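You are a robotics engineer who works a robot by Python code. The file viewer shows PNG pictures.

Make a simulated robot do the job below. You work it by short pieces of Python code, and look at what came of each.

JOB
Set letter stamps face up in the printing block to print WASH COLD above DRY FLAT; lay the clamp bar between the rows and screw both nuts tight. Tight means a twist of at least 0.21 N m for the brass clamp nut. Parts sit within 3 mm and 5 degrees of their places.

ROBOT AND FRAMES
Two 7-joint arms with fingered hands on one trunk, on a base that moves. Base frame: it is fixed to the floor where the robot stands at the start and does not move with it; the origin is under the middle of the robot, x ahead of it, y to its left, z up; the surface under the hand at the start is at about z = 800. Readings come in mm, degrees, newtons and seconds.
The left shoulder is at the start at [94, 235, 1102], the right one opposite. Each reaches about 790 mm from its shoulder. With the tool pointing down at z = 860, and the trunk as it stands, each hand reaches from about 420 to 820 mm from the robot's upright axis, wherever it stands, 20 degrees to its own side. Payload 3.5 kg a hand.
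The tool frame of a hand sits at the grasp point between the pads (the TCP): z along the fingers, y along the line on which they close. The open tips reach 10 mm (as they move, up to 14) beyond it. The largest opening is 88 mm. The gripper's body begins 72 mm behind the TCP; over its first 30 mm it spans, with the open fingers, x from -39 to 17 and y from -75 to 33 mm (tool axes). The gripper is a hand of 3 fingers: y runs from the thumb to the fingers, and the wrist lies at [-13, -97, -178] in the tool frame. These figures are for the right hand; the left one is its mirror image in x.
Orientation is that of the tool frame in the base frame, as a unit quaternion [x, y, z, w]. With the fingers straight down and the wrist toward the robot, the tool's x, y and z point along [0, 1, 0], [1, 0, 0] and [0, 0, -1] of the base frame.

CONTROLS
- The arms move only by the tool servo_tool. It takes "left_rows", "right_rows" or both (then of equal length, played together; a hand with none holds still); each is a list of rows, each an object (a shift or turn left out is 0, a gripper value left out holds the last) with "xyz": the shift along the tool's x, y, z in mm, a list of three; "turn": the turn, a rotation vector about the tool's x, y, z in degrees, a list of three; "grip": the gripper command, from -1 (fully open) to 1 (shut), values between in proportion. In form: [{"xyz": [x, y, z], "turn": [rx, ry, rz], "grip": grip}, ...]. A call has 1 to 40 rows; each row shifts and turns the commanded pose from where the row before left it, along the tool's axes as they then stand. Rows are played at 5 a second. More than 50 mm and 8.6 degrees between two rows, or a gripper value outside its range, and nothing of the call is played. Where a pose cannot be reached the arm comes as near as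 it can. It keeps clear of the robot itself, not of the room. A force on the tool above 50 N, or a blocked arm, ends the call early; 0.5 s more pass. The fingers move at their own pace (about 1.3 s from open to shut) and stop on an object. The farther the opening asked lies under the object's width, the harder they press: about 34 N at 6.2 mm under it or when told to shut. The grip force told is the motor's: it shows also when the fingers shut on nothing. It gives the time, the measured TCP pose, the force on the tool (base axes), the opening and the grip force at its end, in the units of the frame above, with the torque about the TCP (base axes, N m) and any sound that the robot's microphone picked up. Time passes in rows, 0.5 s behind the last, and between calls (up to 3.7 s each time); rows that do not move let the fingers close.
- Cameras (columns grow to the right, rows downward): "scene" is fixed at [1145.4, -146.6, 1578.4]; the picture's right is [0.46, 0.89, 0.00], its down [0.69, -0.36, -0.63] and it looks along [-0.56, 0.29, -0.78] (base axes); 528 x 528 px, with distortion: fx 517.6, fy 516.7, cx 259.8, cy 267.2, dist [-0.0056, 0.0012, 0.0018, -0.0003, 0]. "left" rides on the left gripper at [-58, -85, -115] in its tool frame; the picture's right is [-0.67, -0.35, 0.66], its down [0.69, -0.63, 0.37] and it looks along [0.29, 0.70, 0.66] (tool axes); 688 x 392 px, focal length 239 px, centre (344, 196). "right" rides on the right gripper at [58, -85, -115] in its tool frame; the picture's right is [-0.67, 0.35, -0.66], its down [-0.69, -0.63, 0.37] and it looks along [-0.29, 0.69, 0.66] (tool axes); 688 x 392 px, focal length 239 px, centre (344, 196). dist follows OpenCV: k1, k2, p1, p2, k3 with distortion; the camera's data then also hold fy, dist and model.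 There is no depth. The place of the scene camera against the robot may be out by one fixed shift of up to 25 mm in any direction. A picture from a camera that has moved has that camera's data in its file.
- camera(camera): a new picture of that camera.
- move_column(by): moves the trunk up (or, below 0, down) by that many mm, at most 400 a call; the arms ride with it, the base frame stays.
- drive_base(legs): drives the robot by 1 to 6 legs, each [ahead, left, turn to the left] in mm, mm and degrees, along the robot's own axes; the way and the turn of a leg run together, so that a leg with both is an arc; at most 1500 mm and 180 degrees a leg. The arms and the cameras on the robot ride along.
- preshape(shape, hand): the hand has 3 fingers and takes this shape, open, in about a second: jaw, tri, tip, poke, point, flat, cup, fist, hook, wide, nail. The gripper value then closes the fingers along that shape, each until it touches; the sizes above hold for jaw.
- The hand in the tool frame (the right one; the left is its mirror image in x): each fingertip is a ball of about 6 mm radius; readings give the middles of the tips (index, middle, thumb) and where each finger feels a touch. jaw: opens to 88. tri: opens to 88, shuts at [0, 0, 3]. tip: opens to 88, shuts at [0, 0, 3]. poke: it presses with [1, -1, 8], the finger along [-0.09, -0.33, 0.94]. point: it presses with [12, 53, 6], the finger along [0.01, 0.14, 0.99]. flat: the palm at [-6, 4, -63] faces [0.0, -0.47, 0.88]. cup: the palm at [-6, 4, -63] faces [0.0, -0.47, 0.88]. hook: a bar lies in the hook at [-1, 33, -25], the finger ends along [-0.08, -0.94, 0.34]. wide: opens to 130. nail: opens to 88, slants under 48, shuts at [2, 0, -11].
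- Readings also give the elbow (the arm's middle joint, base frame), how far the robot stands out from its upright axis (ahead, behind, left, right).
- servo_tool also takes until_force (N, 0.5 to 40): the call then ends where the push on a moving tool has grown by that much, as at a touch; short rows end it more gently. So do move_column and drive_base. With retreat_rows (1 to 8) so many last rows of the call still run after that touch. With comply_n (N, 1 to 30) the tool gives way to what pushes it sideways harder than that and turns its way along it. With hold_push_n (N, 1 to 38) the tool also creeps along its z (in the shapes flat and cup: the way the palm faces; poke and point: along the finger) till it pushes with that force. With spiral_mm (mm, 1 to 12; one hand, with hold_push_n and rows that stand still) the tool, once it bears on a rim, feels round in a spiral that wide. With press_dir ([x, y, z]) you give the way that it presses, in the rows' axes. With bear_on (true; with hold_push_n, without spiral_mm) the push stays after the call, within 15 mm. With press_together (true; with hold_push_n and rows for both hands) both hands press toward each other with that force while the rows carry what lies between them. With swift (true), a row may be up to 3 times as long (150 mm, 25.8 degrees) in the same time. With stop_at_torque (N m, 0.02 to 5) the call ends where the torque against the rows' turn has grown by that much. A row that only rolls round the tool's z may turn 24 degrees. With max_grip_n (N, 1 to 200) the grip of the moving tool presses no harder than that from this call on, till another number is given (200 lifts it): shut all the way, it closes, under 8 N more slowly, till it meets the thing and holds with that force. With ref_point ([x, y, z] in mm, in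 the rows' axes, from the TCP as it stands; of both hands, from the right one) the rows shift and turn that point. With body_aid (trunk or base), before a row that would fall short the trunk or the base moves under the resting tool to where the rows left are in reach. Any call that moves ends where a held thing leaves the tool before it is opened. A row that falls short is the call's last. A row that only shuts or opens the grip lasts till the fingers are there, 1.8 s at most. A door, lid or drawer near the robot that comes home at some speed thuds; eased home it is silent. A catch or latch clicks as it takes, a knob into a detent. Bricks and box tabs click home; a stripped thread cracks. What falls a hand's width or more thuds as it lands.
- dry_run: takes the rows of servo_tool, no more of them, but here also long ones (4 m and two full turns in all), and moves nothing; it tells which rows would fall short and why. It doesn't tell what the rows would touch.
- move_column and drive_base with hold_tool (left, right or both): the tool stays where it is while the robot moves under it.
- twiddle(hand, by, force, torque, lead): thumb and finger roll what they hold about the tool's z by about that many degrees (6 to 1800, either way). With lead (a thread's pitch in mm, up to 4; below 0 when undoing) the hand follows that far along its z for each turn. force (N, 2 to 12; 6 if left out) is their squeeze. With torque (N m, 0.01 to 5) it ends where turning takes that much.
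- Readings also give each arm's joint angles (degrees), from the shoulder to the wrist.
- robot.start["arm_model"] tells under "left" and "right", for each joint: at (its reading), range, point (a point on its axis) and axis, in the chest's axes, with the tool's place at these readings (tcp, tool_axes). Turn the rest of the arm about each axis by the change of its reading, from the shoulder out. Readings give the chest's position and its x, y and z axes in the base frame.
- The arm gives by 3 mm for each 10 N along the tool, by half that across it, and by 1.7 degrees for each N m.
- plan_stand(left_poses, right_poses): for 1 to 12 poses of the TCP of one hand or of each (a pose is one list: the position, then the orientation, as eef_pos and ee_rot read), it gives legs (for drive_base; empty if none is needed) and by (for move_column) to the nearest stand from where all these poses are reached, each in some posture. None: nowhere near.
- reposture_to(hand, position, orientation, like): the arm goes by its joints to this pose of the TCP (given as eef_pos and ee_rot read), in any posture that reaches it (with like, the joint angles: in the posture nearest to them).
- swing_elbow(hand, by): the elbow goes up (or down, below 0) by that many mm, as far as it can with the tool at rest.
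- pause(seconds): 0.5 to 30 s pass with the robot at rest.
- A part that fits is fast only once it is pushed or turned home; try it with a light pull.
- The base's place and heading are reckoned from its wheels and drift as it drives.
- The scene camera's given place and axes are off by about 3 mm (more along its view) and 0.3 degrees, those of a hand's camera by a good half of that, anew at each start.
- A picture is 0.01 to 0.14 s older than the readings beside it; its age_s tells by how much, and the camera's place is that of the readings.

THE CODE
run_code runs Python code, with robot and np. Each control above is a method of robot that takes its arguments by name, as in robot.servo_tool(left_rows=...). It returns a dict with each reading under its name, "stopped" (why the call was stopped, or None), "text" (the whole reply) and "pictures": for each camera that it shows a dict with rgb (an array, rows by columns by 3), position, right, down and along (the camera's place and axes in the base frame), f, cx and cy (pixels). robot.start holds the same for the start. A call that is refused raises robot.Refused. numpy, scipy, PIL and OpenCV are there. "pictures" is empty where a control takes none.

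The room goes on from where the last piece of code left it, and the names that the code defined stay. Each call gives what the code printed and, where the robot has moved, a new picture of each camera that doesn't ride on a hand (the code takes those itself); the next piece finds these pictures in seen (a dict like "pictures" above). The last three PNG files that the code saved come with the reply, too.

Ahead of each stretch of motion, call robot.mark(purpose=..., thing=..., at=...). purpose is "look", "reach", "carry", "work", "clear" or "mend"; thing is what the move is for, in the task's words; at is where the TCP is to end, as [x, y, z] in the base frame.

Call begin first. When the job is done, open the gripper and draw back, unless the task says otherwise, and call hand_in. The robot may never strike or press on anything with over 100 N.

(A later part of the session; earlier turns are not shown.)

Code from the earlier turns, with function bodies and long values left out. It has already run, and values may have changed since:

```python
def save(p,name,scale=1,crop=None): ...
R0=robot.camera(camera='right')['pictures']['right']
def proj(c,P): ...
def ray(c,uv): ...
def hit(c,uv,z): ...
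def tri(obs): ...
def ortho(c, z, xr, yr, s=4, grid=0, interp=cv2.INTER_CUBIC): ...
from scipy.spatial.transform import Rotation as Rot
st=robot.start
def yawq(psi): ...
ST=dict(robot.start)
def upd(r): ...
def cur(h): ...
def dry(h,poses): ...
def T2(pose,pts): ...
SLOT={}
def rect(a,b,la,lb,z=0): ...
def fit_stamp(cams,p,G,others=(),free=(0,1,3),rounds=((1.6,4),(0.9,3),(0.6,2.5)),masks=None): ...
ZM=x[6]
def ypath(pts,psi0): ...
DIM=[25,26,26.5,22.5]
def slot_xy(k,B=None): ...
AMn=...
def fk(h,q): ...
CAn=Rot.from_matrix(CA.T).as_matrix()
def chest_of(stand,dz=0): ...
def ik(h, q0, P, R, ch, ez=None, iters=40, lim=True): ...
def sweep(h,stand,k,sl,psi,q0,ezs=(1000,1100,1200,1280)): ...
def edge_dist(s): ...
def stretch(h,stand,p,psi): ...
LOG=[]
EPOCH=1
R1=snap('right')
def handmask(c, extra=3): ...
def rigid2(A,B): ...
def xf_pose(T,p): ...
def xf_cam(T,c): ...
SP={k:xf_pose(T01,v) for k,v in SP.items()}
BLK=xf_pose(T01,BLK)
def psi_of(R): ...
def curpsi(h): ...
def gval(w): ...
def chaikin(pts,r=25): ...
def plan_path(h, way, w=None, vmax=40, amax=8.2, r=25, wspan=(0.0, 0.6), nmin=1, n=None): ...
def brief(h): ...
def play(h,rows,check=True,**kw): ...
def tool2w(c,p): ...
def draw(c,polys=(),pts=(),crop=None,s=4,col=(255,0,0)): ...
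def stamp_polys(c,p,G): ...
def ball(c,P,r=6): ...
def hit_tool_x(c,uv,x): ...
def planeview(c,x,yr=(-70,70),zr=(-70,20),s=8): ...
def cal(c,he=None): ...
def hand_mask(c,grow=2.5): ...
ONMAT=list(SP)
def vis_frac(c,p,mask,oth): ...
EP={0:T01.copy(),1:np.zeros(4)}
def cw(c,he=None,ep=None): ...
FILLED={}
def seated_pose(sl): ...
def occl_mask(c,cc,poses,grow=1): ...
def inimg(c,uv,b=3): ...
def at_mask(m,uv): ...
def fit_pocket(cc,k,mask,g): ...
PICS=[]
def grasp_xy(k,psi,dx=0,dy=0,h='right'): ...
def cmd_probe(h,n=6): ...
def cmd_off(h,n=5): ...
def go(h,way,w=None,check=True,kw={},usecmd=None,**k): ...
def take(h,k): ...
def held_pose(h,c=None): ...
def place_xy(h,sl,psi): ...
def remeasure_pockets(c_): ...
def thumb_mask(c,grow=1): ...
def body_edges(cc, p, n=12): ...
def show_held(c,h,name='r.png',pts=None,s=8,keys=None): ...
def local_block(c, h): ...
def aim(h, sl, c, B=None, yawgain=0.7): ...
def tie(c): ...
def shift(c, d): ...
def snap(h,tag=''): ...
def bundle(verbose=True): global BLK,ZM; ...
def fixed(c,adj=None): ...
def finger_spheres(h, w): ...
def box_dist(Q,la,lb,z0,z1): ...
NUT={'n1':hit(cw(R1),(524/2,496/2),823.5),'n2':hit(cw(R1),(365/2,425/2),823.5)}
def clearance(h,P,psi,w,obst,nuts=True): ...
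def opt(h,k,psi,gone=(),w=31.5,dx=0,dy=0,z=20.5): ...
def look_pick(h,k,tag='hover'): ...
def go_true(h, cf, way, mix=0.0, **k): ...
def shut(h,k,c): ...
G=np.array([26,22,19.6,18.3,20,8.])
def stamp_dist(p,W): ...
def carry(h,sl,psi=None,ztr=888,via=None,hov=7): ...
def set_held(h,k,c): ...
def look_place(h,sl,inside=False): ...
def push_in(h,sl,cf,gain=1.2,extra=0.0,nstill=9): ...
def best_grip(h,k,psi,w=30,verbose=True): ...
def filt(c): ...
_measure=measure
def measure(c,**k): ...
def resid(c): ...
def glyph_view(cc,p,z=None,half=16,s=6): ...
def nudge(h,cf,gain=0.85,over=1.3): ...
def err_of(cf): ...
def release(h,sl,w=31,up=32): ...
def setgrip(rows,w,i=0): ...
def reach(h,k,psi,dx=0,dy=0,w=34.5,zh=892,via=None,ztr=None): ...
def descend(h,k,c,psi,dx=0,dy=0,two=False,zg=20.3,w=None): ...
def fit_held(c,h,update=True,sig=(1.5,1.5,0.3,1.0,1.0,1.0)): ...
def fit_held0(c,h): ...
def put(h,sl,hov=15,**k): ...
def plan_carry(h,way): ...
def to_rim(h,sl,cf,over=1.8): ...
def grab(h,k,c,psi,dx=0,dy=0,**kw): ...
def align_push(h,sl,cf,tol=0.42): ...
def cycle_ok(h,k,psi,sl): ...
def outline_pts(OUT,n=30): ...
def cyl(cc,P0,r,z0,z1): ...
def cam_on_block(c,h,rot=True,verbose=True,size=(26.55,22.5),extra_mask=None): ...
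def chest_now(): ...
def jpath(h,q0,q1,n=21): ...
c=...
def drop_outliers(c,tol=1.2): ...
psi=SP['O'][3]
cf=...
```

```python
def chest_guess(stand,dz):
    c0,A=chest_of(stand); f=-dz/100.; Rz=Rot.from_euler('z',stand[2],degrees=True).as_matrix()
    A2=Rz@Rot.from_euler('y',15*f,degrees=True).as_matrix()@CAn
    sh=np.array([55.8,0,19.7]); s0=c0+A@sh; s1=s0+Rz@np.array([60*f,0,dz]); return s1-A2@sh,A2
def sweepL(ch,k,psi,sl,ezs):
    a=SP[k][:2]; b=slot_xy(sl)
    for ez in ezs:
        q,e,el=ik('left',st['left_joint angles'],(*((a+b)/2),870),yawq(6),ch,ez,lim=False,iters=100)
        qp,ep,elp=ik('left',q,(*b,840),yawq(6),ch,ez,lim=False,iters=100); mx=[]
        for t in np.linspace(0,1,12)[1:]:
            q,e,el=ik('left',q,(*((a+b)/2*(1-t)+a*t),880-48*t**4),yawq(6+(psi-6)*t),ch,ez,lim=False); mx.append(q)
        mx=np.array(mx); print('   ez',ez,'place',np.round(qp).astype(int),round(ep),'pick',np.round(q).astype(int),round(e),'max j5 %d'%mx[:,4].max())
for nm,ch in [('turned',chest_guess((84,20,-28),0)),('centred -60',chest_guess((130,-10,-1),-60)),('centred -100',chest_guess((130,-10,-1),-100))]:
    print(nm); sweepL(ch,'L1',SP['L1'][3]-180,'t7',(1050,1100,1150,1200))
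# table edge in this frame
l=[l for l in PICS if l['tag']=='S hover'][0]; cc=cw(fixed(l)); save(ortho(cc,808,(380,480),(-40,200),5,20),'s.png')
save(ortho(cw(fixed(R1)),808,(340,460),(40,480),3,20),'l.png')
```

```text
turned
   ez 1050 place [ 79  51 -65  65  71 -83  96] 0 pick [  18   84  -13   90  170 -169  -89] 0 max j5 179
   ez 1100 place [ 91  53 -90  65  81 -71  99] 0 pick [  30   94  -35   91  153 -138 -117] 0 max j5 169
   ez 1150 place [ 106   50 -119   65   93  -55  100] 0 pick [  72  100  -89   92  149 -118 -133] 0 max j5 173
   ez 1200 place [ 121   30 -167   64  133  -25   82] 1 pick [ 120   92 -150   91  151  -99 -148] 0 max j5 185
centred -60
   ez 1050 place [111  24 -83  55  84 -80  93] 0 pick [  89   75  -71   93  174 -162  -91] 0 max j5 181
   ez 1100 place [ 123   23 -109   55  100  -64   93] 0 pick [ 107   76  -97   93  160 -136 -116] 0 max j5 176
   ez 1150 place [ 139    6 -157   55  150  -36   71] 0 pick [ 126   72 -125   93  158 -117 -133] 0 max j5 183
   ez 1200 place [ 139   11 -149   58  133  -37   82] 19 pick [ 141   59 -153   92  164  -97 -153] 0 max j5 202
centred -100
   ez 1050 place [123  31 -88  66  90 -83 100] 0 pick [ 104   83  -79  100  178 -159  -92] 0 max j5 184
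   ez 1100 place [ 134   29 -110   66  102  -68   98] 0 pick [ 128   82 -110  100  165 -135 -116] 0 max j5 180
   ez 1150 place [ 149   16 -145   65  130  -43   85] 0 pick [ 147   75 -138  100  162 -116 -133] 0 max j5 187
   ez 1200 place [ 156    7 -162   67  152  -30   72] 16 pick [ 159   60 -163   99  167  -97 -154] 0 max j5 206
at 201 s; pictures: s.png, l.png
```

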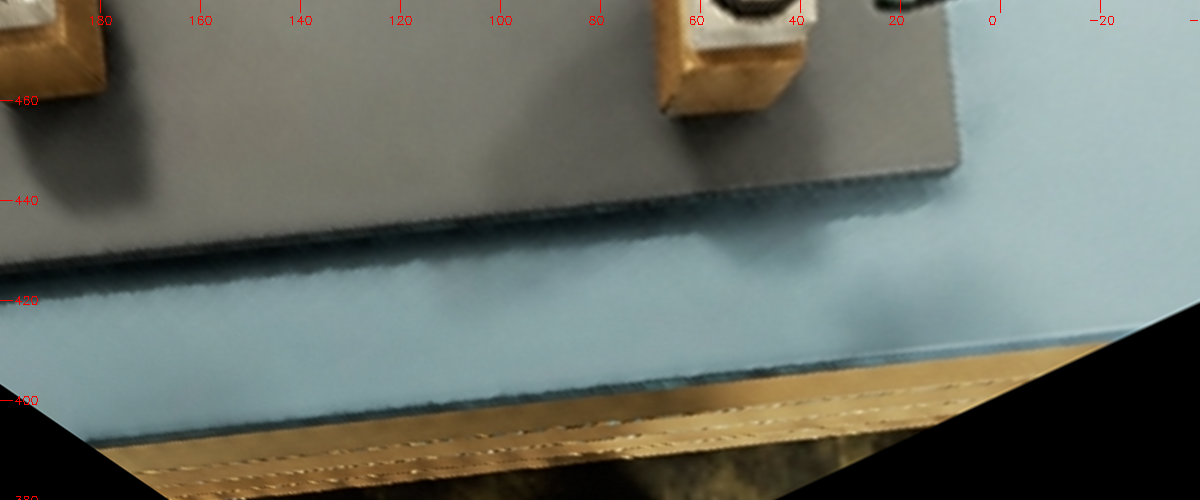

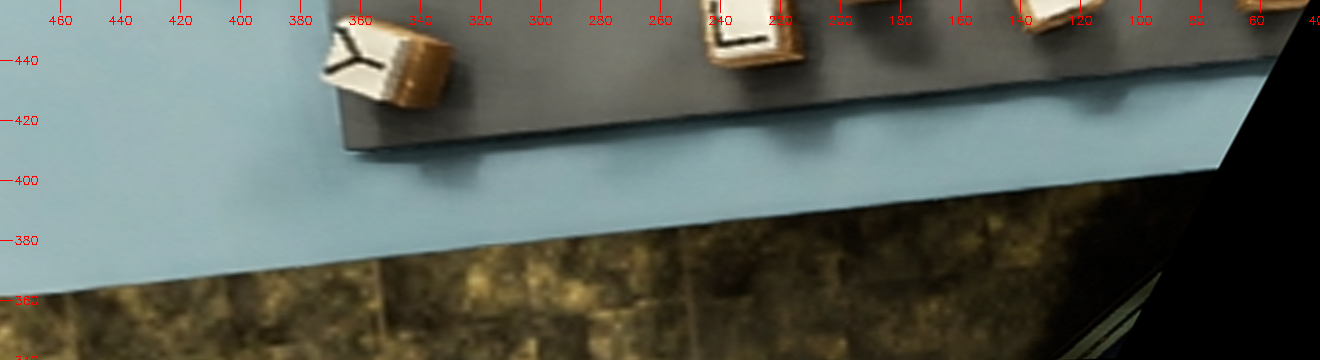

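```python
save([l for l in LOG if l['tag']=='D2 hover'][0],'r.png',2); save([l for l in LOG if l['tag']=='A2 hover'][0],'l.png',2)
def edge_dist(s): return (411.5-0.106*s[1]-s[0])/np.hypot(1,0.106)
def torob(stand,p,psi):
    x0,y0,h0=ST['robot x, y, heading']; bx,by,bh=stand
    return Rot.from_euler('z',h0-bh,degrees=True).apply([p[0]-bx,p[1]-by,p[2]])+[x0,y0,0],psi-bh+h0
def testL(stand,k,sl,psi):
    a=SP[k][:2]; b=slot_xy(sl)
    pts=[((*b,900),6.3),((*a,900),psi),((*a,830),psi),((*a,888),psi),((*b,888),6.3),((*b,833),6.3)]
    t=dry('left',ypath([torob(stand,p,s) for p,s in pts],curpsi('left')))['text'].split('\n')[0]; return 'ok' if t.startswith('every') else t[28:150]
for stand in [(84,-10,-29),(80,30,-29),(88,-50,-29)]:
    print(stand,round(edge_dist(stand)))
    for k,sl in [('Y','b2'),('D1','b0'),('C','t5'),('L1','t7')]: print('  ',k,testL(stand,k,sl,SP[k][3]-180))
    sweepL(chest_guess(stand,0),'L1',SP['L1'][3]-180,'t7',(1100,1150))
```

```text
(84, -10, -29) 327
   Y ok
   D1 ok
   C ok
   L1 row 3, 4, 5, 6, 7 (row 3: joint 5 at its end (1 is at the shoulder); short by 10.0 mm and 5.0 degrees; another posture of 
   ez 1100 place [ 88  60 -87  71  79 -71  99] 0 pick [  15   94  -21   88  151 -138 -122] 0 max j5 171
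   ez 1150 place [ 103   58 -115   71   87  -56  101] 0 pick [  58  103  -77   90  147 -118 -138] 0 max j5 176
(80, 30, -29) 326
   Y ok
   D1 ok
   C ok
   L1 row 4, 5, 6, 7 (row 4: joint 5 at its end (1 is at the shoulder); short by 145.0 mm and 71.0 degrees; another posture of t
   ez 1100 place [ 91  53 -91  63  82 -70  99] 0 pick [  29   94  -35   91  153 -137 -117] 0 max j5 169
   ez 1150 place [ 106   49 -121   63   95  -54   99] 0 pick [  72  100  -89   92  149 -118 -132] 0 max j5 173
(88, -50, -29) 327
   Y ok
   D1 ok
   C row 3 (row 3: joint 5 at its end (1 is at the shoulder); short by 24.0 mm and 8.0 degrees; another posture of the arm reac
   L1 row 3, 4, 5, 6, 7 (row 3: joint 5 at its end (1 is at the shoulder); short by 18.0 mm and 9.0 degrees; another posture of 
   ez 1100 place [ 84  67 -83  77  77 -71  98] 0 pick [   3   94  -10   85  148 -138 -129] 0 max j5 172
   ez 1150 place [ 101   65 -112   77   83  -57  101] 0 pick [  38  105  -58   87  146 -118 -144] 0 max j5 179
at 201 s; pictures: scene, r.png, l.png
```

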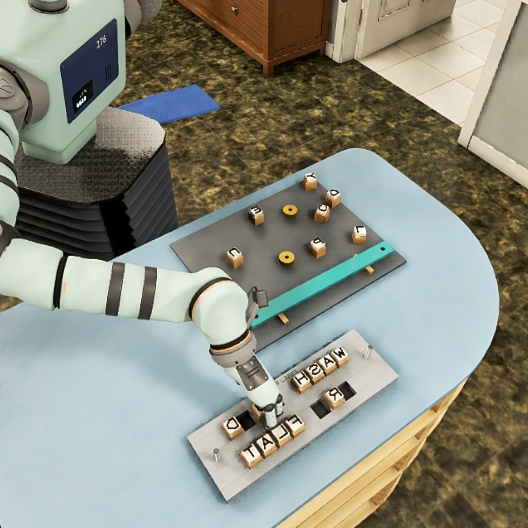

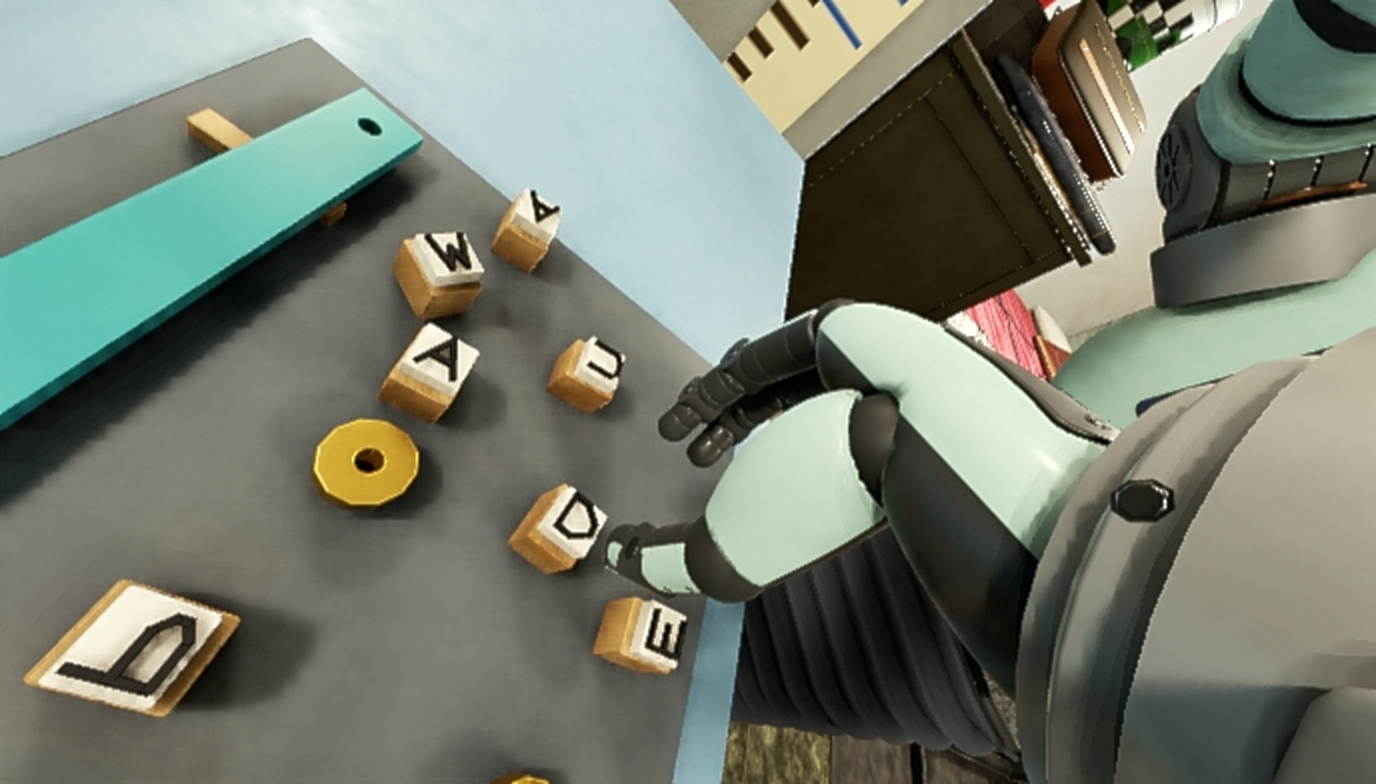

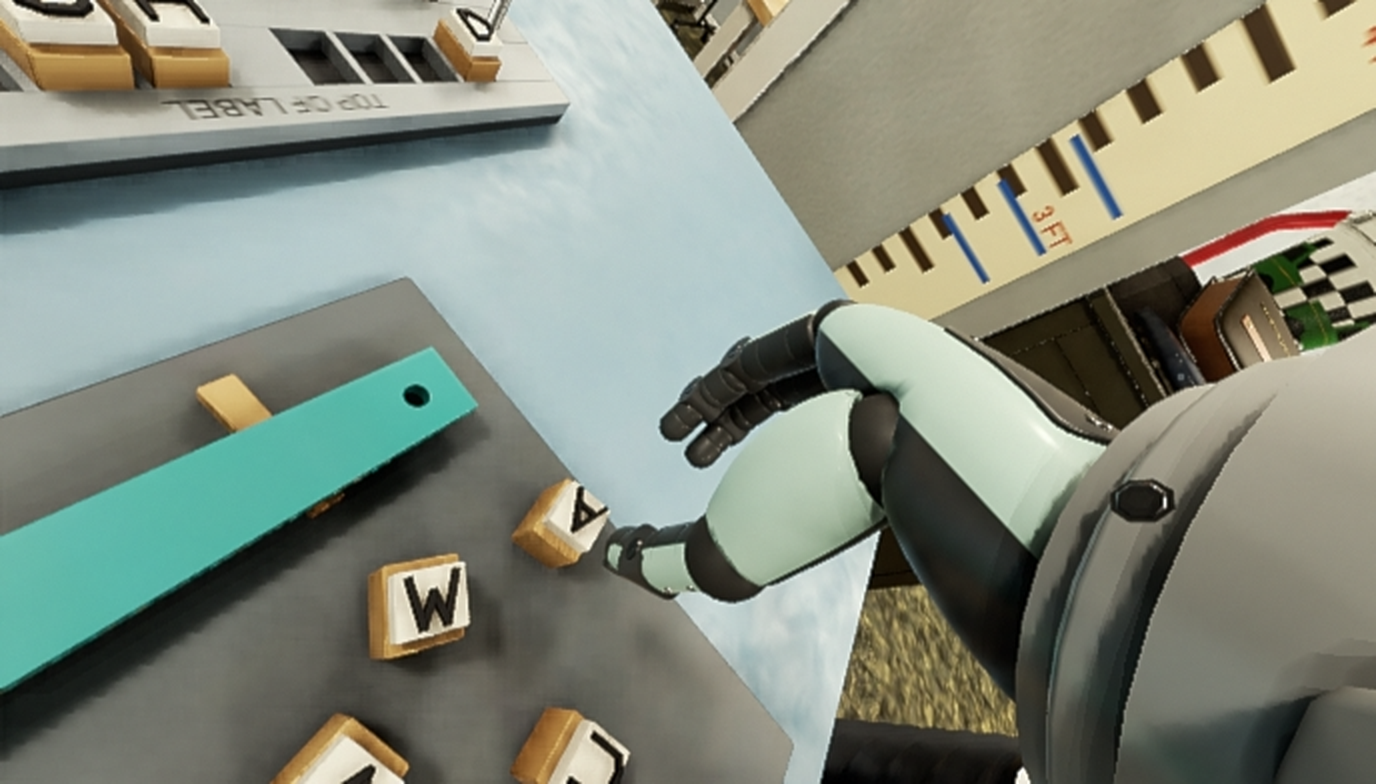

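```python
ca=cw(fixed([l for l in LOG if l['tag']=='D2 hover'][0])); cb=cw(fixed([l for l in LOG if l['tag']=='A2 hover'][0]))
print('table corner',hit(ca,(805/2,158/2),808),hit(ca,(670/2,2),808),hit(cb,(835/2,272/2),808))
P_,res=tri([(ca,np.array([960,32])/2),(cb,np.array([1102,291])/2)]); print(P_,res)
for z in (P_[2],): print(hit(ca,(1083/2,260/2),z))
d=ray(ca,np.array([1083/2,260/2])); print(ca['position'],d)
print('cabinet foot',hit(cb,(875/2,588/2),0),hit(cb,(915/2,584/2),0))
```

```text
table corner [ 464.5158823  -418.27437812  808.        ] [ 692.79345742 -378.65355056  808.        ] [ 633.50246159 -401.7961564   808.        ]
[ 396.1293598  -737.92377102  997.87065149] [array([ 0.04, -0.04]), array([-0.05,  0.02])]
[ 233.35790634 -277.47723216  997.87065149]
[ 592.36262871  248.33706148 1009.32630991] [-0.56377617 -0.82573167 -0.01798981]
cabinet foot [ -490.80576276 -1277.99360742     0.        ] [ -702.22627476 -1540.56144659     0.        ]
at 201 s; pictures: none, as the robot has not moved
```

```python
for uv in [(985,280),(1040,252),(1117,216)]:
    print(tri([(ca,np.array([857,47])/2),(cb,np.array(uv)/2)]))
for uv in [(864,285),(893,268),(927,267),(973,212)]:
    print([ (np.round(tri([(ca,np.array(a)/2),(cb,np.array(uv)/2)])[0]),np.round(np.abs(tri([(ca,np.array(a)/2),(cb,np.array(uv)/2)])[1]).max(),1)) for a in [(745,80),(767,57),(803,45)]])
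c0=cw(fixed(R0)); print([np.round(hit(c0,np.array(uv)/2,808)) for uv in [(745,335),(700,780),(670,262)]])
save([l for l in LOG if l['tag']=='H hover'][0],'r.png',2)
```

```text
(array([ 484.15356948, -751.04372744,  878.29736011]), [array([ 0.44, -0.36]), array([-0.53,  0.22])])
(array([ 563.71525029, -206.26299922,  968.5355002 ]), [array([  3.78, -24.22]), array([-9.24, 22.88])])
(array([603.08658551,  65.75573238, 998.53531105]), [array([-11.08, -72.47]), array([ -2.67, 112.6 ])])
[(array([ 578., -724.,  720.]), np.float64(1.0)), (array([ 593., -412.,  835.]), np.float64(6.4)), (array([603., -97., 934.]), np.float64(20.7))]
[(array([ 597., -334.,  857.]), np.float64(14.3)), (array([ 577., -744.,  767.]), np.float64(1.7)), (array([ 581., -440.,  864.]), np.float64(9.2))]
[(array([608., -46., 943.]), np.float64(36.0)), (array([ 592., -289.,  895.]), np.float64(12.7)), (array([ 547., -759.,  815.]), np.float64(0.4))]
[(array([ 622.,  196., 1003.]), np.float64(277.8)), (array([620., 146., 995.]), np.float64(583.5)), (array([619., 146., 998.]), np.float64(635.8))]
[array([ 997., -279.,  808.]), array([ 465., -427.,  808.]), array([ 980., -116.,  808.])]
at 201 s; pictures: r.png
```

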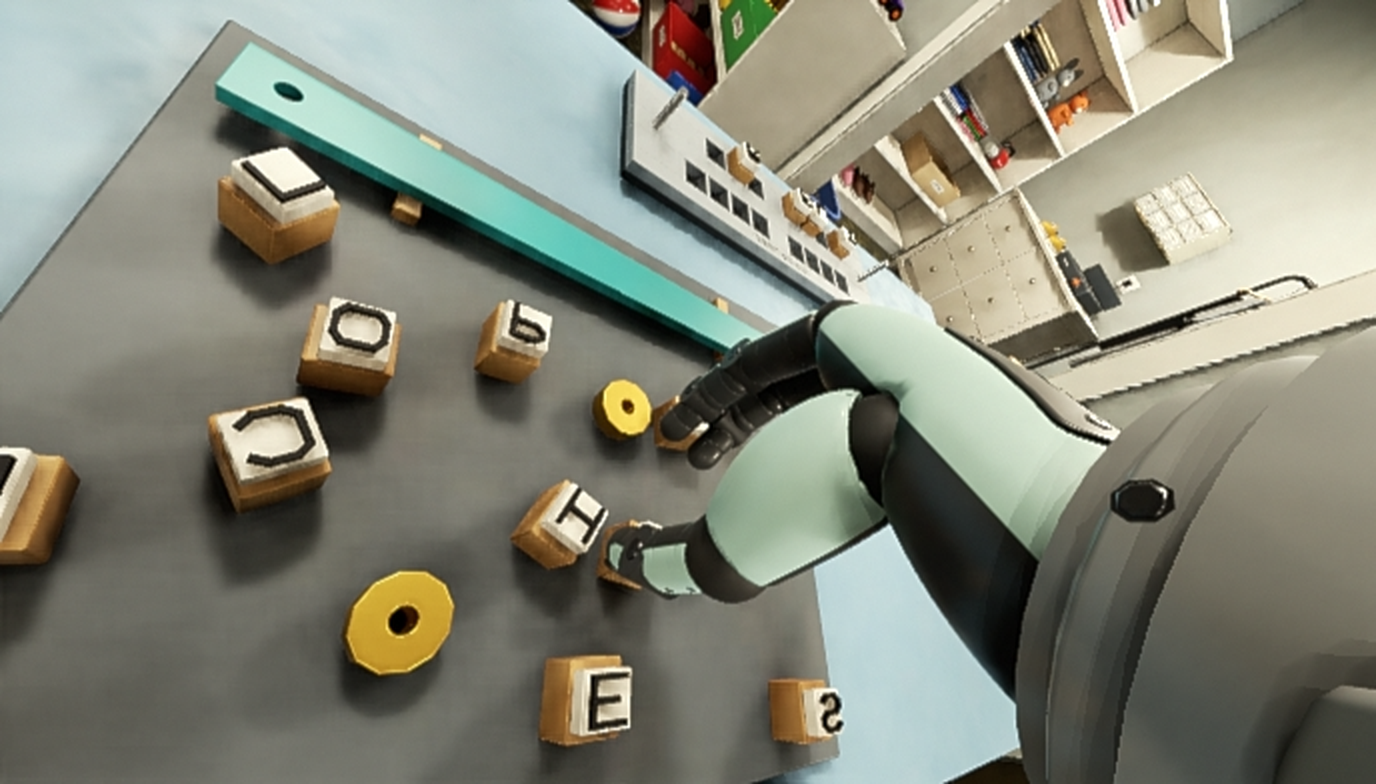

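```python
def rob2w(p,stand=None):
    x0,y0,h0=ST['robot x, y, heading'] if stand is None else stand; return Rot.from_euler('z',h0,degrees=True).apply(p)+[x0,y0,0]
def arc_leg(target):
    x0,y0,h0=ST['robot x, y, heading']; th=np.radians(target[2]-h0); d=Rot.from_euler('z',-np.radians(h0)-th/2).apply([target[0]-x0,target[1]-y0,0])*((th/2)/np.sin(th/2) if abs(th)>1e-6 else 1)
    return [float(d[0]),float(d[1]),float(np.degrees(th))]
c=release('right','t6',w=33)
park=rob2w([540,-170,960]); P,R=cur('right')
robot.mark(purpose='clear',thing='printing block',at=[float(v) for v in park])
go('right',[(P[0]-5,P[1],920,curpsi('right')),(*park,ST['robot x, y, heading'][2])],w=48,r=40)
cpk=snap('right','park'); measure(cpk); PICS.append(cpk); bundle(1)
leg=arc_leg((82,15,-29)); print(leg)
robot.mark(purpose='reach',thing='letter stamp Y',at=[float(v) for v in rob2w([481,286,1134],(82,15,-29))])
r=upd(robot.drive_base(legs=[leg])); print(r['stopped'],r['robot x, y, heading'],r['stands out']); brief('left'); brief('right')
```

```text
right t 202.8 stop None pos [846.3  -3.9 863.4] psi 6.16 tilt [ 0.09 -0.08] F [0.5, 1.0, -0.4] w 32.7 gf 0.0 q [ 77  76 -74  83  77 -72  92] elb [ 601 -269 1107]
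   | right joints allow a turn about the tool's z of: [80.0, -90.0]
right t 205.9 stop None pos [608.9 138.2 961. ] psi 40.46 tilt [-0.52  0.24] F [0.0, -0.2, 0.2] w 46.2 gf 0.1 q [ 92  70 -70 118  89 -90 101] elb [ 606 -215 1149]
   | right joints allow a turn about the tool's z of: [100.0, -130.0]
   cmd-meas before [ 1.01  1.7  -0.54] err [-0.15  0.65  1.   -0.24]
HE r [-0.37  0.27 -0.96  0.1   0.03 -0.08] l [-0.43  1.17  0.95  0.01  0.03  0.06] ZM 811.02 BLK [863.81  50.66 821.48   6.31] DIM [24.99 26.  ]
   right park 6 rms 0.64 adj [-0.08  0.18 -1.19  0.    0.03 -0.01] read-true [-0.09 -0.42 -0.11] cmd-true [ 0.77 -0.38  0.13]
[3.8305491197151524, 107.35678655276585, -69.7]
None [80.5, 19.2, -26.3] [599.0, 251.0, 565.0, 504.0]
left t 209.2 stop None pos [ 638.2   54.9 1133.9] psi -26.24 tilt [-0.19 -0.12] F [-0.4, -0.9, 0.5] w 87.9 gf 0.0 q [  88   89  -37  116  124 -112   87] elb [ 497  362 1183]
right t 209.2 stop None pos [ 487.9 -378.4  960.4] psi -26.50 tilt [0.01 0.41] F [0.3, -0.2, 0.4] w 46.2 gf 0.1 q [ 92  70 -70 118  89 -90 101] elb [ 162 -516 1149]
at 209 s; pictures: scene, l.png
```

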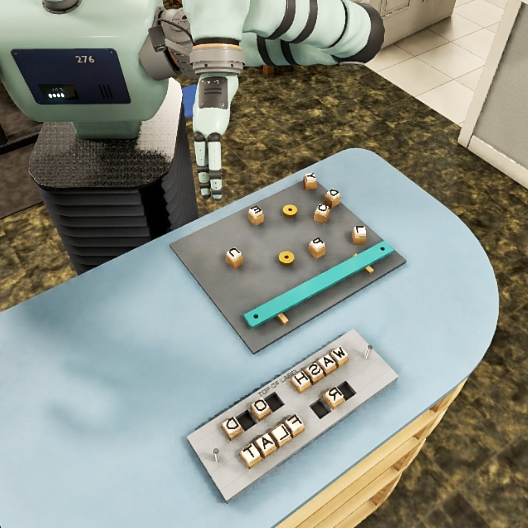

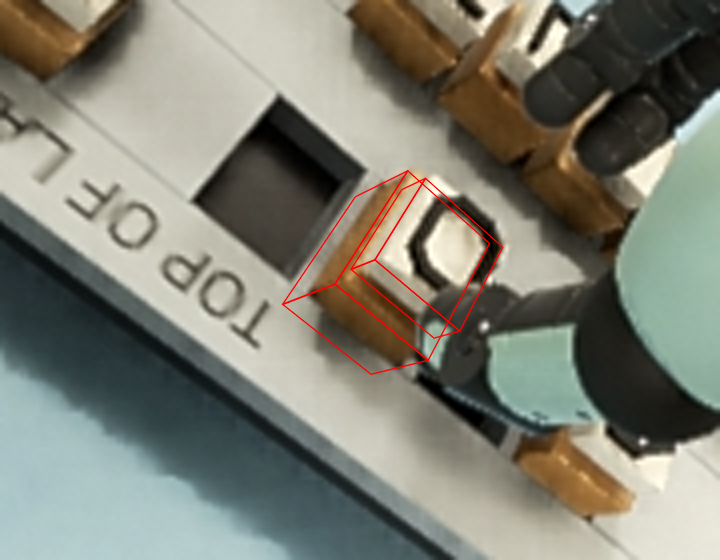

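```python
def compose(Tb,Ta): return xf_pose(Tb,Ta)
def move_map(T):
    global BLK
    for k in SP: SP[k]=xf_pose(T,SP[k])
    BLK=xf_pose(T,BLK)
    for k in NUT: NUT[k]=T2(T,NUT[k])
    for e in EP:
        if e!=EPOCH: EP[e]=compose(T,EP[e])
def about(p,deg,sh=(0,0)):
    q=Rot.from_euler('z',deg,degrees=True).apply([p[0],p[1],0]); return np.array([p[0]-q[0]+sh[0],p[1]-q[1]+sh[1],0,deg])
EPOCH=2; EP[2]=np.zeros(4); move_map(about((81,17),2.7))
cl=snap('left',''); cr=snap('right','')
def overlay(c,s=2):
    cc=cw(c); pol=sum([stamp_polys(cc,SP[j],G) for j in ONMAT if (SP[j][:3]-cc['position'])@cc['along']>40],[])
    if (BLK[:3]-cc['position'])@cc['along']>150: pol+=[T2(BLK,rect(SLOT[k][0]*DIM[0],SLOT[k][1]*DIM[1],26.8,22.8)) for k in SLOT if k not in FILLED]+[T2(BLK,rect(0,0,110,330))]
    return draw(cc,pol,s=s)
save(overlay(cl),'l.png'); save(overlay(cr),'r.png')
```

```text
at 209 s; pictures: scene, l.png, r.png
```

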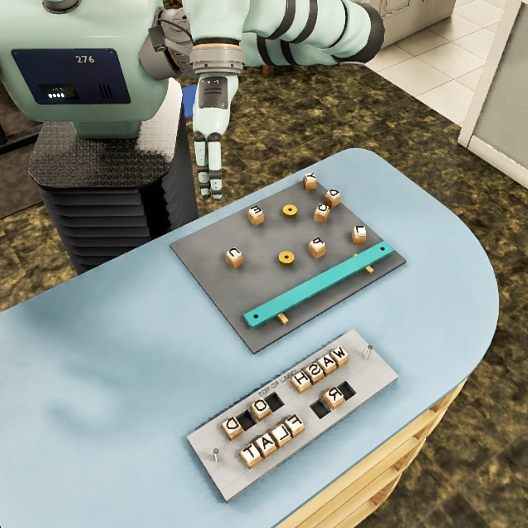

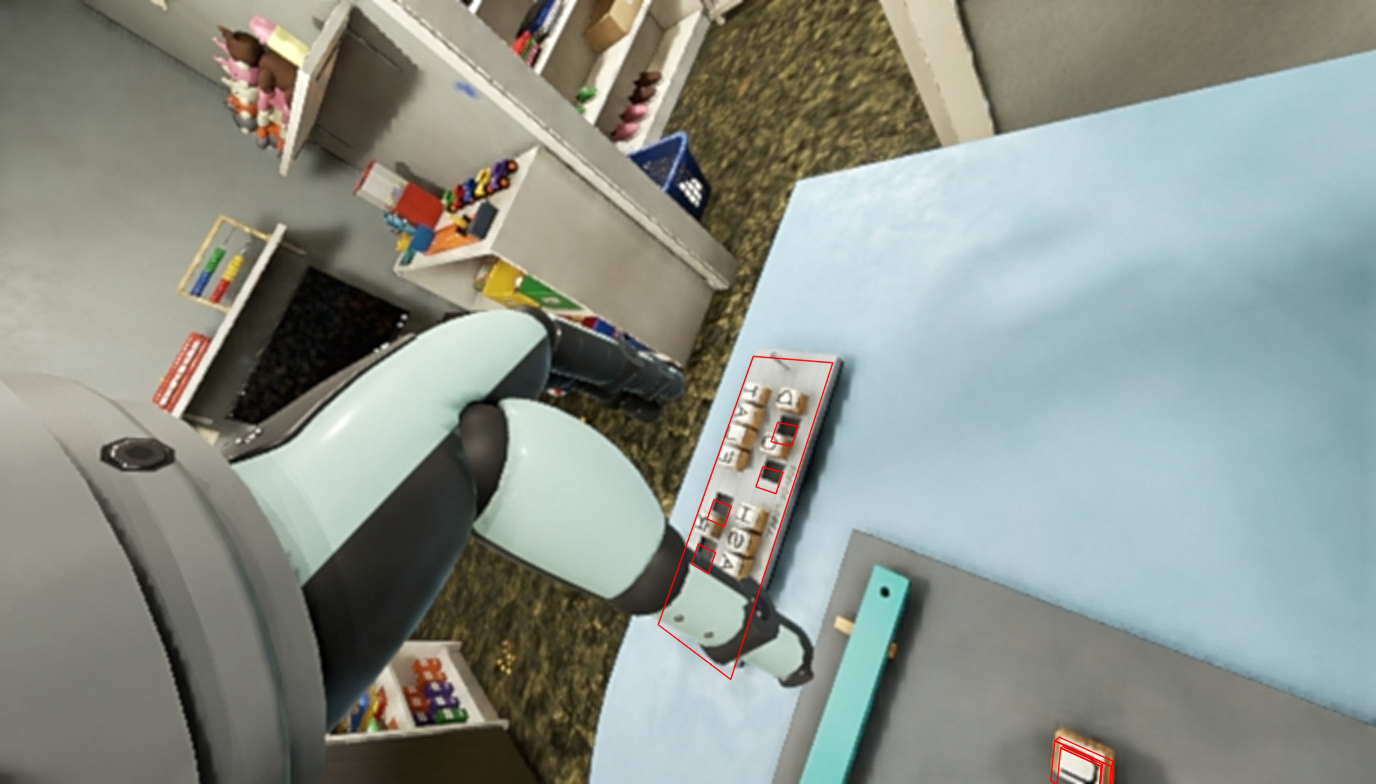

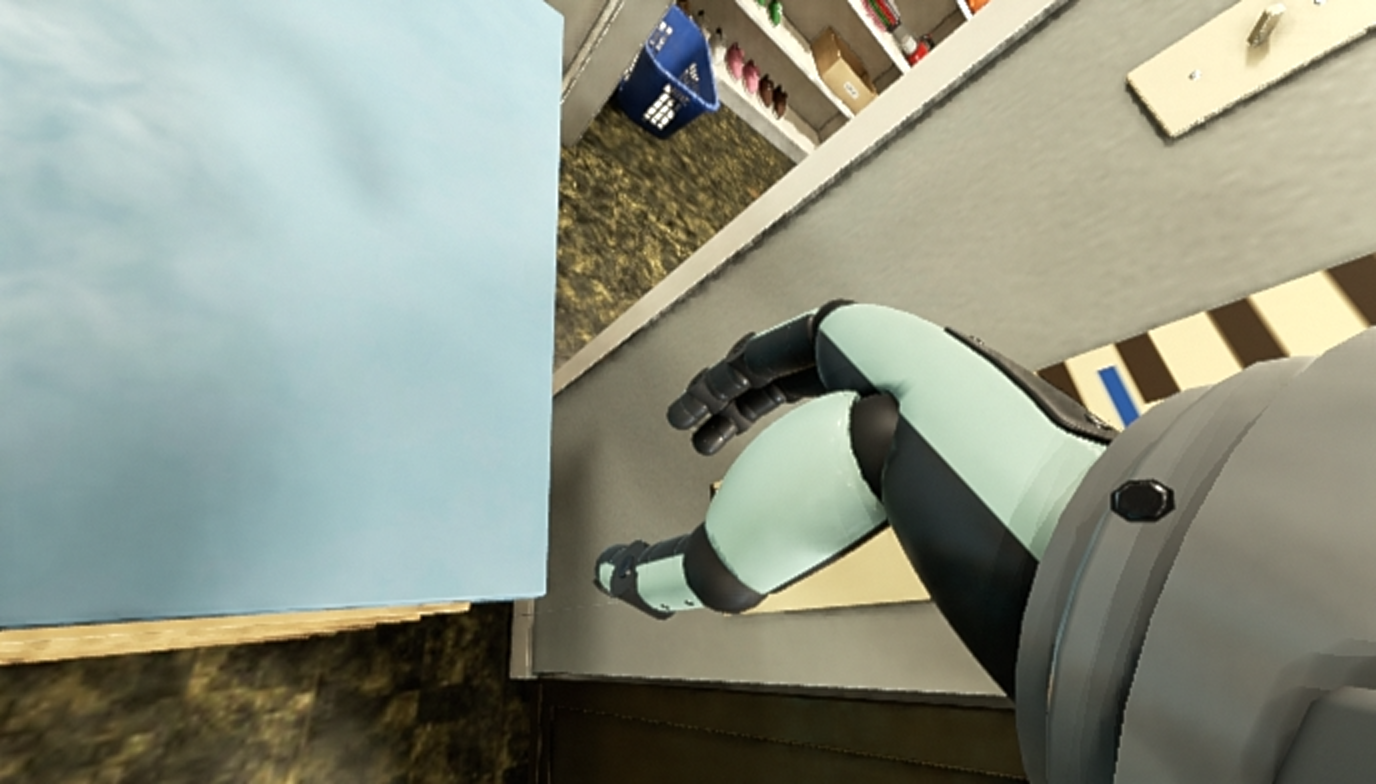

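```python
cc=cw(cl); pu,e=fit_stamp([cc],SP['U'],G,[],rounds=((3,8),(1.6,4),(1,3))); print('U',np.round(pu-SP['U'],1),e)
A_=[T2(BLK,[-55,-165,0])[:2],T2(BLK,[55,-165,0])[:2],slot_xy('t5'),SP['U'][:2]]
B_=[hit(cc,np.array(uv)/2-.25,BLK[2])[:2] for uv in [(836,355),(756,349),(772,473)]]+[pu[:2]]
T_,res=rigid2(A_,B_); print(np.round(np.array(B_)-A_,1),T_,np.round(res,1)); move_map(T_)
x_,n_=cam_on_block(cl,'left'); measure(cl); print([o[1] for o in cl['obs']]); save(overlay(cl,4)[500:1568,1200:2400],'l.png')
```

```text
U [ 1.6 -5.6  0.   0.2] 4.831637066553302
[[-0.2 -8.8]
 [ 0.2 -9.5]
 [-0.3 -7.7]
 [ 1.6 -5.6]] [ 0.29161247 -1.07202867  0.         -0.49690206] [[ 0.2 -0.6]
 [ 0.5 -0.3]
 [-1.   0.6]
 [ 0.3  0.2]]
cam adj [ 0.14  1.16  0.04  0.   -0.03  0.07] n 54 52 rms 0.17
['U']
at 209 s; pictures: l.png
```

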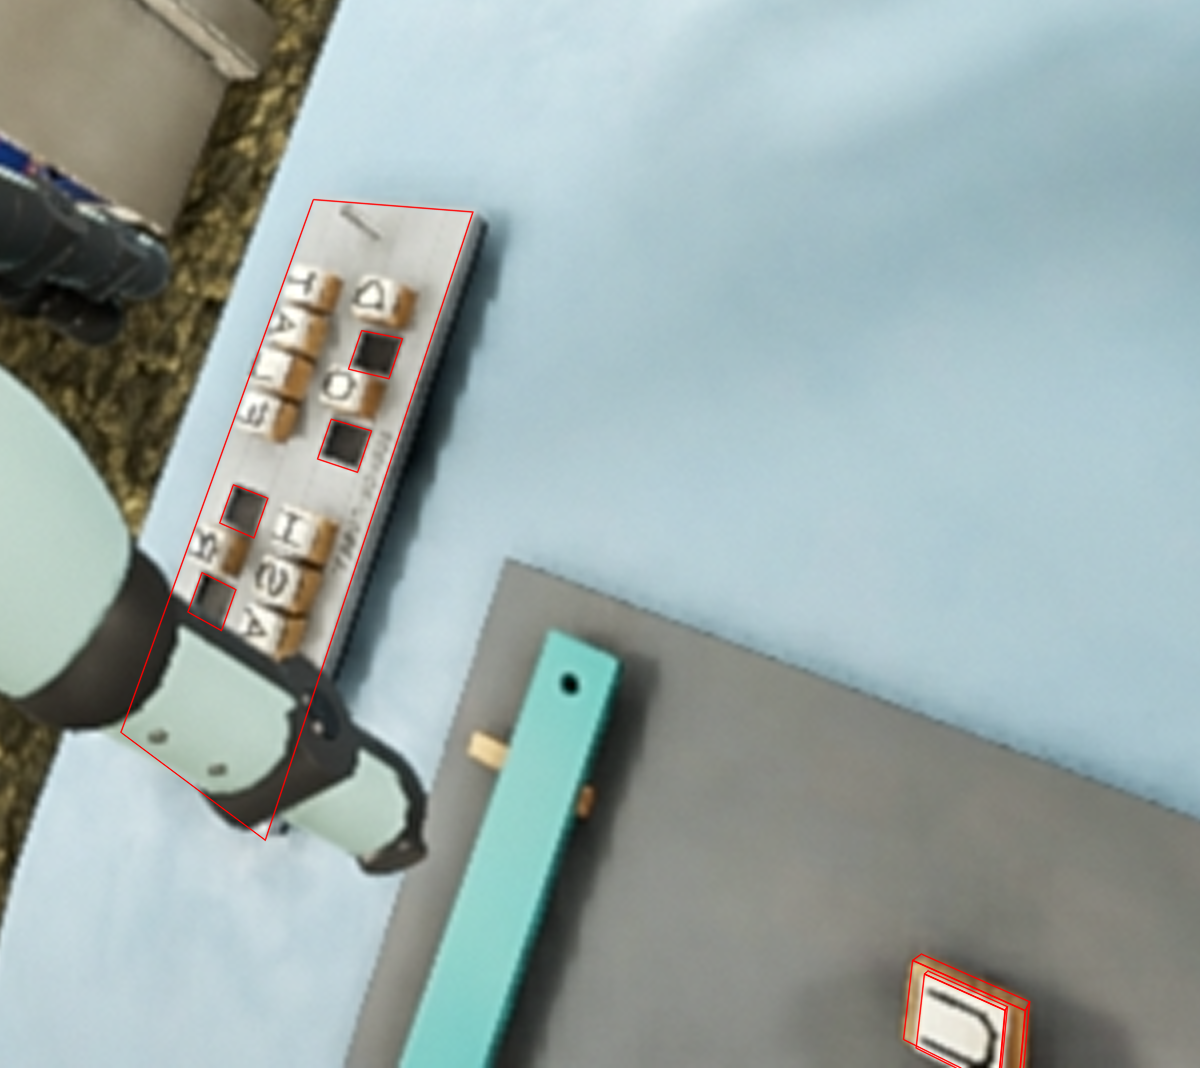

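```python
_measure(cl); print([o[1] for o in cl['obs']]); PICS.append(cl); bundle(1)
def reach_from_high(h,k,psi,w=32.5,zh=892):
    g_=grasp_xy(k,psi,0,0,h); robot.mark(purpose='reach',thing='letter stamp '+k[0],at=[float(g_[0]),float(g_[1]),float(ZM+20.5)])
    go(h,[(*g_,zh+30,psi),(*g_,zh,psi)],w=w,r=40); return look_pick(h,k)
psi=SP['Y'][3]-180; print(psi,opt('left','Y',psi,(),34))
if cycle_ok('left','Y',psi,'b2'): c=reach_from_high('left','Y',psi); resid(c)
```

```text
['U']
HE r [-0.35  0.27 -0.98  0.1   0.03 -0.08] l [-0.42  1.14  0.97  0.01  0.03  0.07] ZM 811.05 BLK [863.06  88.87 821.5   10.23] DIM [25. 26.]
   left  1 rms 0.00 adj [-0.53  0.2   1.    0.   -0.   -0.  ] read-true [ 0.65 -0.8  -0.32] cmd-true [-1.08  0.8   1.37]
-104.45758857640966 {}
Y every row is in reach
Traceback (most recent call last):
  File "code89", line 7, in <module>
    if cycle_ok('left','Y',psi,'b2'): c=reach_from_high('left','Y',psi); resid(c)
                                        ~~~~~~~~~~~~~~~^^^^^^^^^^^^^^^^
  File "code89", line 5, in reach_from_high
    go(h,[(*g_,zh+30,psi),(*g_,zh,psi)],w=w,r=40); return look_pick(h,k)
    ~~^^^^^^^^^^^^^^^^^^^^^^^^^^^^^^^^^^^^^^^^^^^
  File "code32", line 8, in go
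    r=play(h,plan_path(h,way,w,**k),check,**kw)
  File "code23", line 39, in play
    if not t.startswith('every'): raise RuntimeError(t)
                                  ^^^^^^^^^^^^^^^^^^^^^
RuntimeError: left hand would fall short: row 8, 9, 10, 11, 12 (row 8: joint 2 at its end (1 is at the shoulder); short by 21.0 mm and 4.0 degrees; another posture of the arm reaches the last pose; with body_aid the robot looks for a place from which the rows are in reach)
left fingertips at the last pose, as now bent (base frame): [[400.0, 305.0, 889.0], [414.0, 301.0, 888.0], [430.0, 400.0, 891.0]]
at 209 s; pictures: scene
```

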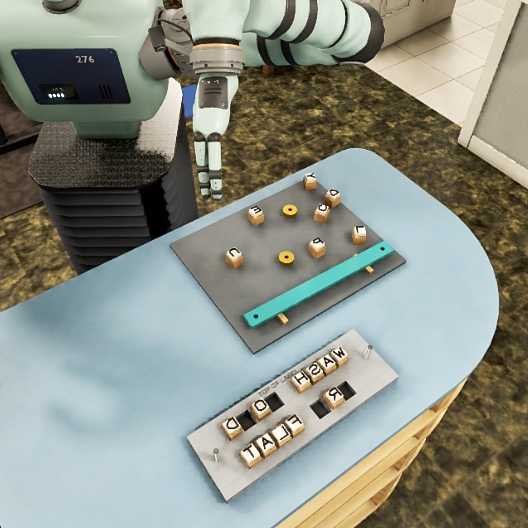

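```python
def block_obs(c,h,keys=('t5','b2','t8','t2')):
    x_,n_=cam_on_block(c,h); cc=cw(fixed(c,x_[:6])); out=[]
    for k in keys:
        P=np.r_[slot_xy(k),BLK[2]]; out.append(('p',k,proj(cc,P),0,np.linalg.norm(P-cc['position'])))
    return out
move_map(about(SP['U'][:2],8.52-BLK[3])); print(BLK)
measure(cl); cl['obs']+=block_obs(cl,'left'); bundle(1)
psi=SP['Y'][3]-180; g_=grasp_xy('Y',psi,0,0,'left'); print(g_,psi,cur('left')[0])
cands={'a':[(560,230,930,-70),(*g_,915,psi),(*g_,892,psi)],'b':[(600,250,950,-75),(*g_,915,psi),(*g_,892,psi)],'c':[(560,330,960,-90),(*g_,915,psi),(*g_,892,psi)],'d':[(620,150,960,-50),(520,330,915,-95),(*g_,912,psi),(*g_,892,psi)]}
for k,way in cands.items():
    rows=plan_path('left',way,r=70); print(k,len(rows),robot.dry_run(left_rows=rows)['text'].split('\n')[0][:160])
```

```text
[862.07661741  79.52812646 821.4966612    8.52      ]
cam adj [ 0.03  1.72  0.02  0.   -0.02  0.07] n 54 52 rms 0.17
HE r [-0.36  0.27 -1.05  0.1   0.03 -0.09] l [-0.38  1.17  1.04  0.02  0.02  0.06] ZM 811.11 BLK [861.58  77.6  821.59   8.46] DIM [24.99 26.  ]
   left  4 rms 0.15 adj [-0.53  0.2   0.86 -0.    0.02  0.  ] read-true [ 0.65 -0.8  -0.18] cmd-true [-1.08  0.8   1.51]
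[424.17018061 353.32854427] -106.22464962345262 [ 638.2   54.9 1133.9]
a 14 every row is in reach
b 14 every row is in reach
c 14 every row is in reach
d 15 every row is in reach
at 209 s; pictures: scene
```

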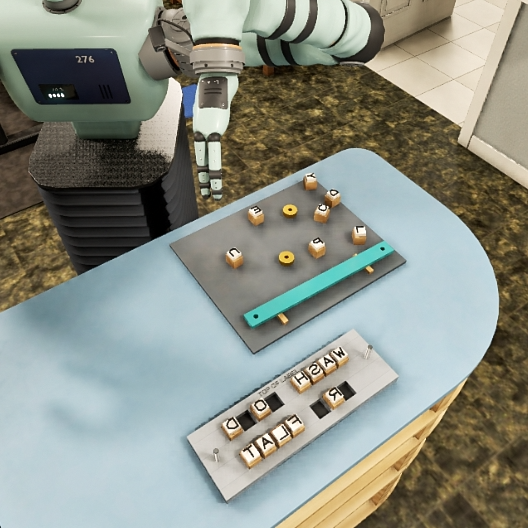

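```python
robot.mark(purpose='reach',thing='letter stamp Y',at=[float(g_[0]),float(g_[1]),831.5])
go('left',cands['b'],w=32.5,r=70); c=look_pick('left','Y'); resid(c)
```

```text
Traceback (most recent call last):
  File "code91", line 3, in <module>
    go('left',cands['b'],w=32.5,r=70); c=look_pick('left','Y'); resid(c)
    ~~^^^^^^^^^^^^^^^^^^^^^^^^^^^^^^^
  File "code32", line 8, in go
    r=play(h,plan_path(h,way,w,**k),check,**kw)
  File "code23", line 39, in play
    if not t.startswith('every'): raise RuntimeError(t)
                                  ^^^^^^^^^^^^^^^^^^^^^
RuntimeError: left hand would fall short: row 12, 13 (row 12: joint 2, 5 at its end (1 is at the shoulder); short by 20.0 mm and 3.0 degrees; another posture of the arm reaches the last pose; with body_aid the robot looks for a place from which the rows are in reach)
left fingertips at the last pose, as now bent (base frame): [[406.0, 308.0, 890.0], [419.0, 303.0, 889.0], [438.0, 402.0, 891.0]]
at 209 s; pictures: scene
```

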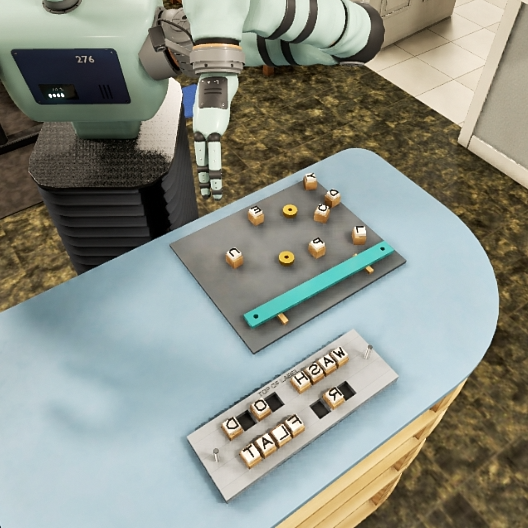

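```python
ch=chest_now()
def track(h,q,p0,p1,ez,n=10):
    out=[]
    for t in np.linspace(0,1,n+1)[1:]:
        p=np.array(p0)*(1-t)+np.array(p1)*t; q,e,el=ik(h,q,p[:3],yawq(p[3]),ch,ez,lim=False,iters=60); out.append(np.r_[q,e])
    return np.array(out)
p0=np.r_[cur('left')[0],curpsi('left')]
for k in ('Y','D1','C','L1'):
    ps=SP[k][3]-180; print(k,round(ps))
    for ez in (960,1000,1050,1100,1150):
        a=track('left',ST['left_joint angles'],p0,(650,300,900,ps*0.5),ez); a=track('left',a[-1,:7],(650,300,900,ps*0.5),(*SP[k][:2],895,ps),ez); b=track('left',a[-1,:7],(*SP[k][:2],895,ps),(*SP[k][:2],831,ps),ez,3)
        print('  ',ez,np.round(a[-1]).astype(int),np.round(b[-1]).astype(int))
```

```text
Y -106
   960 [ -31   45   61  123  233 -213   44    0] [ -35   43   50  121  237 -230   46    0]
   1000 [ -40   50   60  123  248 -230   52    0] [ -42   49   48  120  249 -244   52    0]
   1050 [ -50   55   59  123  157 -115  -48    0] [ -51   56   47  120  144 -101  -62    0]
   1100 [ -61   60   60  122  155 -102  -60    0] [-61  64  46 119 145 -88 -73   0]
   1150 [-73  65  62 122 156 -91 -71   0] [-72  71  48 119 149 -76 -84   0]
D1 -76
   960 [ -29   47   62  117  242 -238   80    0] [ -33   46   51  114  246 -253   79    0]
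   1000 [ -38   52   60  116  254 -252   84    0] [ -40   51   49  114  257 -265   83    0]
   1050 [ -49   57   59  116  266 -265   86    0] [ -49   58   47  113  269 -279   84    0]
   1100 [-60  63  59 116 145 -82 -47   0] [-59  66  46 113 140 -69 -59   0]
   1150 [-72  68  61 115 150 -72 -58   0] [-71  73  47 112 149 -58 -71   0]
C -139
   960 [  -7   63   37  106  193 -173  -13   10] [  -9   60   30  104  170 -157  -37    0]
   1000 [ -12   68   36  106  221 -200   10    0] [ -15   68   26  103  236 -223   21    0]
   1050 [ -21   77   35  105  169 -137  -53    0] [ -22   78   23  103  155 -119  -71    0]
   1100 [ -34   85   38  104  166 -121  -68    0] [ -30   88   22  102  156 -105  -84    0]
   1150 [ -52   93   47  103  166 -108  -82    0] [-46  98  27 101 160 -93 -97   0]
L1 -203
   960 [  16   78    7   92  179 -186  -73   60] [  15   73    1   89  173 -186  -76   36]
   1000 [  14   85   -1   92  181 -178  -79   26] [  15   77   -5   89  164 -172  -89   20]
   1050 [  16   88   -5   91  183 -177  -80   16] [  17   83  -13   89  168 -169  -91    0]
   1100 [  19   93  -13   91  189 -180  -79    0] [  29   93  -35   89  227 -222  -43    0]
   1150 [  41  102  -45   92  163 -142 -116    0] [  68   99  -86   91  148 -118 -134    0]
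at 209 s; pictures: none, as the robot has not moved
```

```python
rng_=np.random.default_rng(0)
def solutions(h,P,psi,ezs,n=14,sign6=-1):
    m=AMn[h]; ch=chest_now(); res=[]
    for ez in ezs:
        found=[]
        for i in range(n):
            q=rng_.uniform(m['rng'][:,0]*0.8,m['rng'][:,1]*0.8); q[3]=100; q[5]=sign6*abs(q[5]); q[4]=abs(q[4])*-sign6
            q,e,el=ik(h,q,P,yawq(psi),ch,ez,iters=60)
            if e<1 and abs(el[2]-ez)<5 and q[5]*sign6>0 and not any(np.abs(q-f[0]).max()<15 for f in found): found.append((q,el))
        for q,el in found:
            mg=np.minimum(q-m['rng'][:,0],m['rng'][:,1]-q).min(); res.append((mg,ez,q,el))
    return res
for k in ('Y','D1','C','L1'):
    print(k)
    for mg,ez,q,el in solutions('left',(*SP[k][:2],870),SP[k][3]-180,(1000,1080,1160,1240)):
        if mg>1: print('   ',round(mg),ez,np.round(q).astype(int),np.round(el).astype(int))
```

```text
Y
    9 1000 [ -41   49   55  122  155 -124  -41] [ 184  486 1000]
    9 1080 [ -57   59   54  122  151 -102  -60] [ 185  503 1080]
D1
    25 1000 [ -39   51   56  116  139 -103  -32] [ 199  488 1000]
    11 1080 [-55  61  54 115 142 -82 -48] [ 198  505 1080]
C
    2 1080 [ -28   82   31  104  162 -120  -69] [ 340  489 1080]
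    5 1160 [ 122  125 -135  106  159 -101  -91] [ 354  469 1160]
L1
    34 1000 [  81   13   95   93  -59 -130  135] [ 528   80 1000]
    34 1080 [  97   17  113   92  -89 -105  129] [ 542   67 1080]
    17 1160 [ 111   26  130   92 -115  -87  133] [ 548   88 1160]
    10 1160 [  64  102  -75   93  154 -128 -127] [ 449  420 1159]
at 209 s; pictures: none, as the robot has not moved
```

```python
psi=SP['Y'][3]-180; g_=grasp_xy('Y',psi,0,0,'left')
qb,e,el=ik('left',[-48,54,55,122,153,-113,-50],(*g_,895),yawq(psi),chest_now(),1050); print(np.round(qb),e,el)
jp=jpath('left',ST['left_joint angles'],qb,11); print(np.round(jp))
print([np.round(chest_now()[1]@fk('left',np.array(ST['left_joint angles'])*(1-t)+qb*t)[2][3]+chest_now()[0]).tolist() for t in (0,.25,.5,.75,1)])
```

```text
[ -50.   55.   59.  123.  157. -115.  -48.] 0.00096337460338104 [ 182.50588195  498.88823474 1050.00337114]
[[ 634.   57. 1136. 1252.    0.]
 [ 621.   61. 1087. 1210.    8.]
 [ 606.   71. 1042. 1173.   13.]
 [ 590.   89. 1001. 1138.   15.]
 [ 573.  112.  966. 1105.   16.]
 [ 554.  142.  935. 1072.   15.]
 [ 534.  177.  910. 1042.   13.]
 [ 511.  218.  892. 1017.   11.]
 [ 484.  262.  882. 1001.    8.]
 [ 455.  308.  882.  998.    5.]
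 [ 424.  353.  895. 1010.    0.]]
[[498.0, 362.0, 1184.0], [501.0, 376.0, 1090.0], [437.0, 422.0, 1006.0], [317.0, 475.0, 984.0], [183.0, 499.0, 1050.0]]
at 209 s; pictures: none, as the robot has not moved
```

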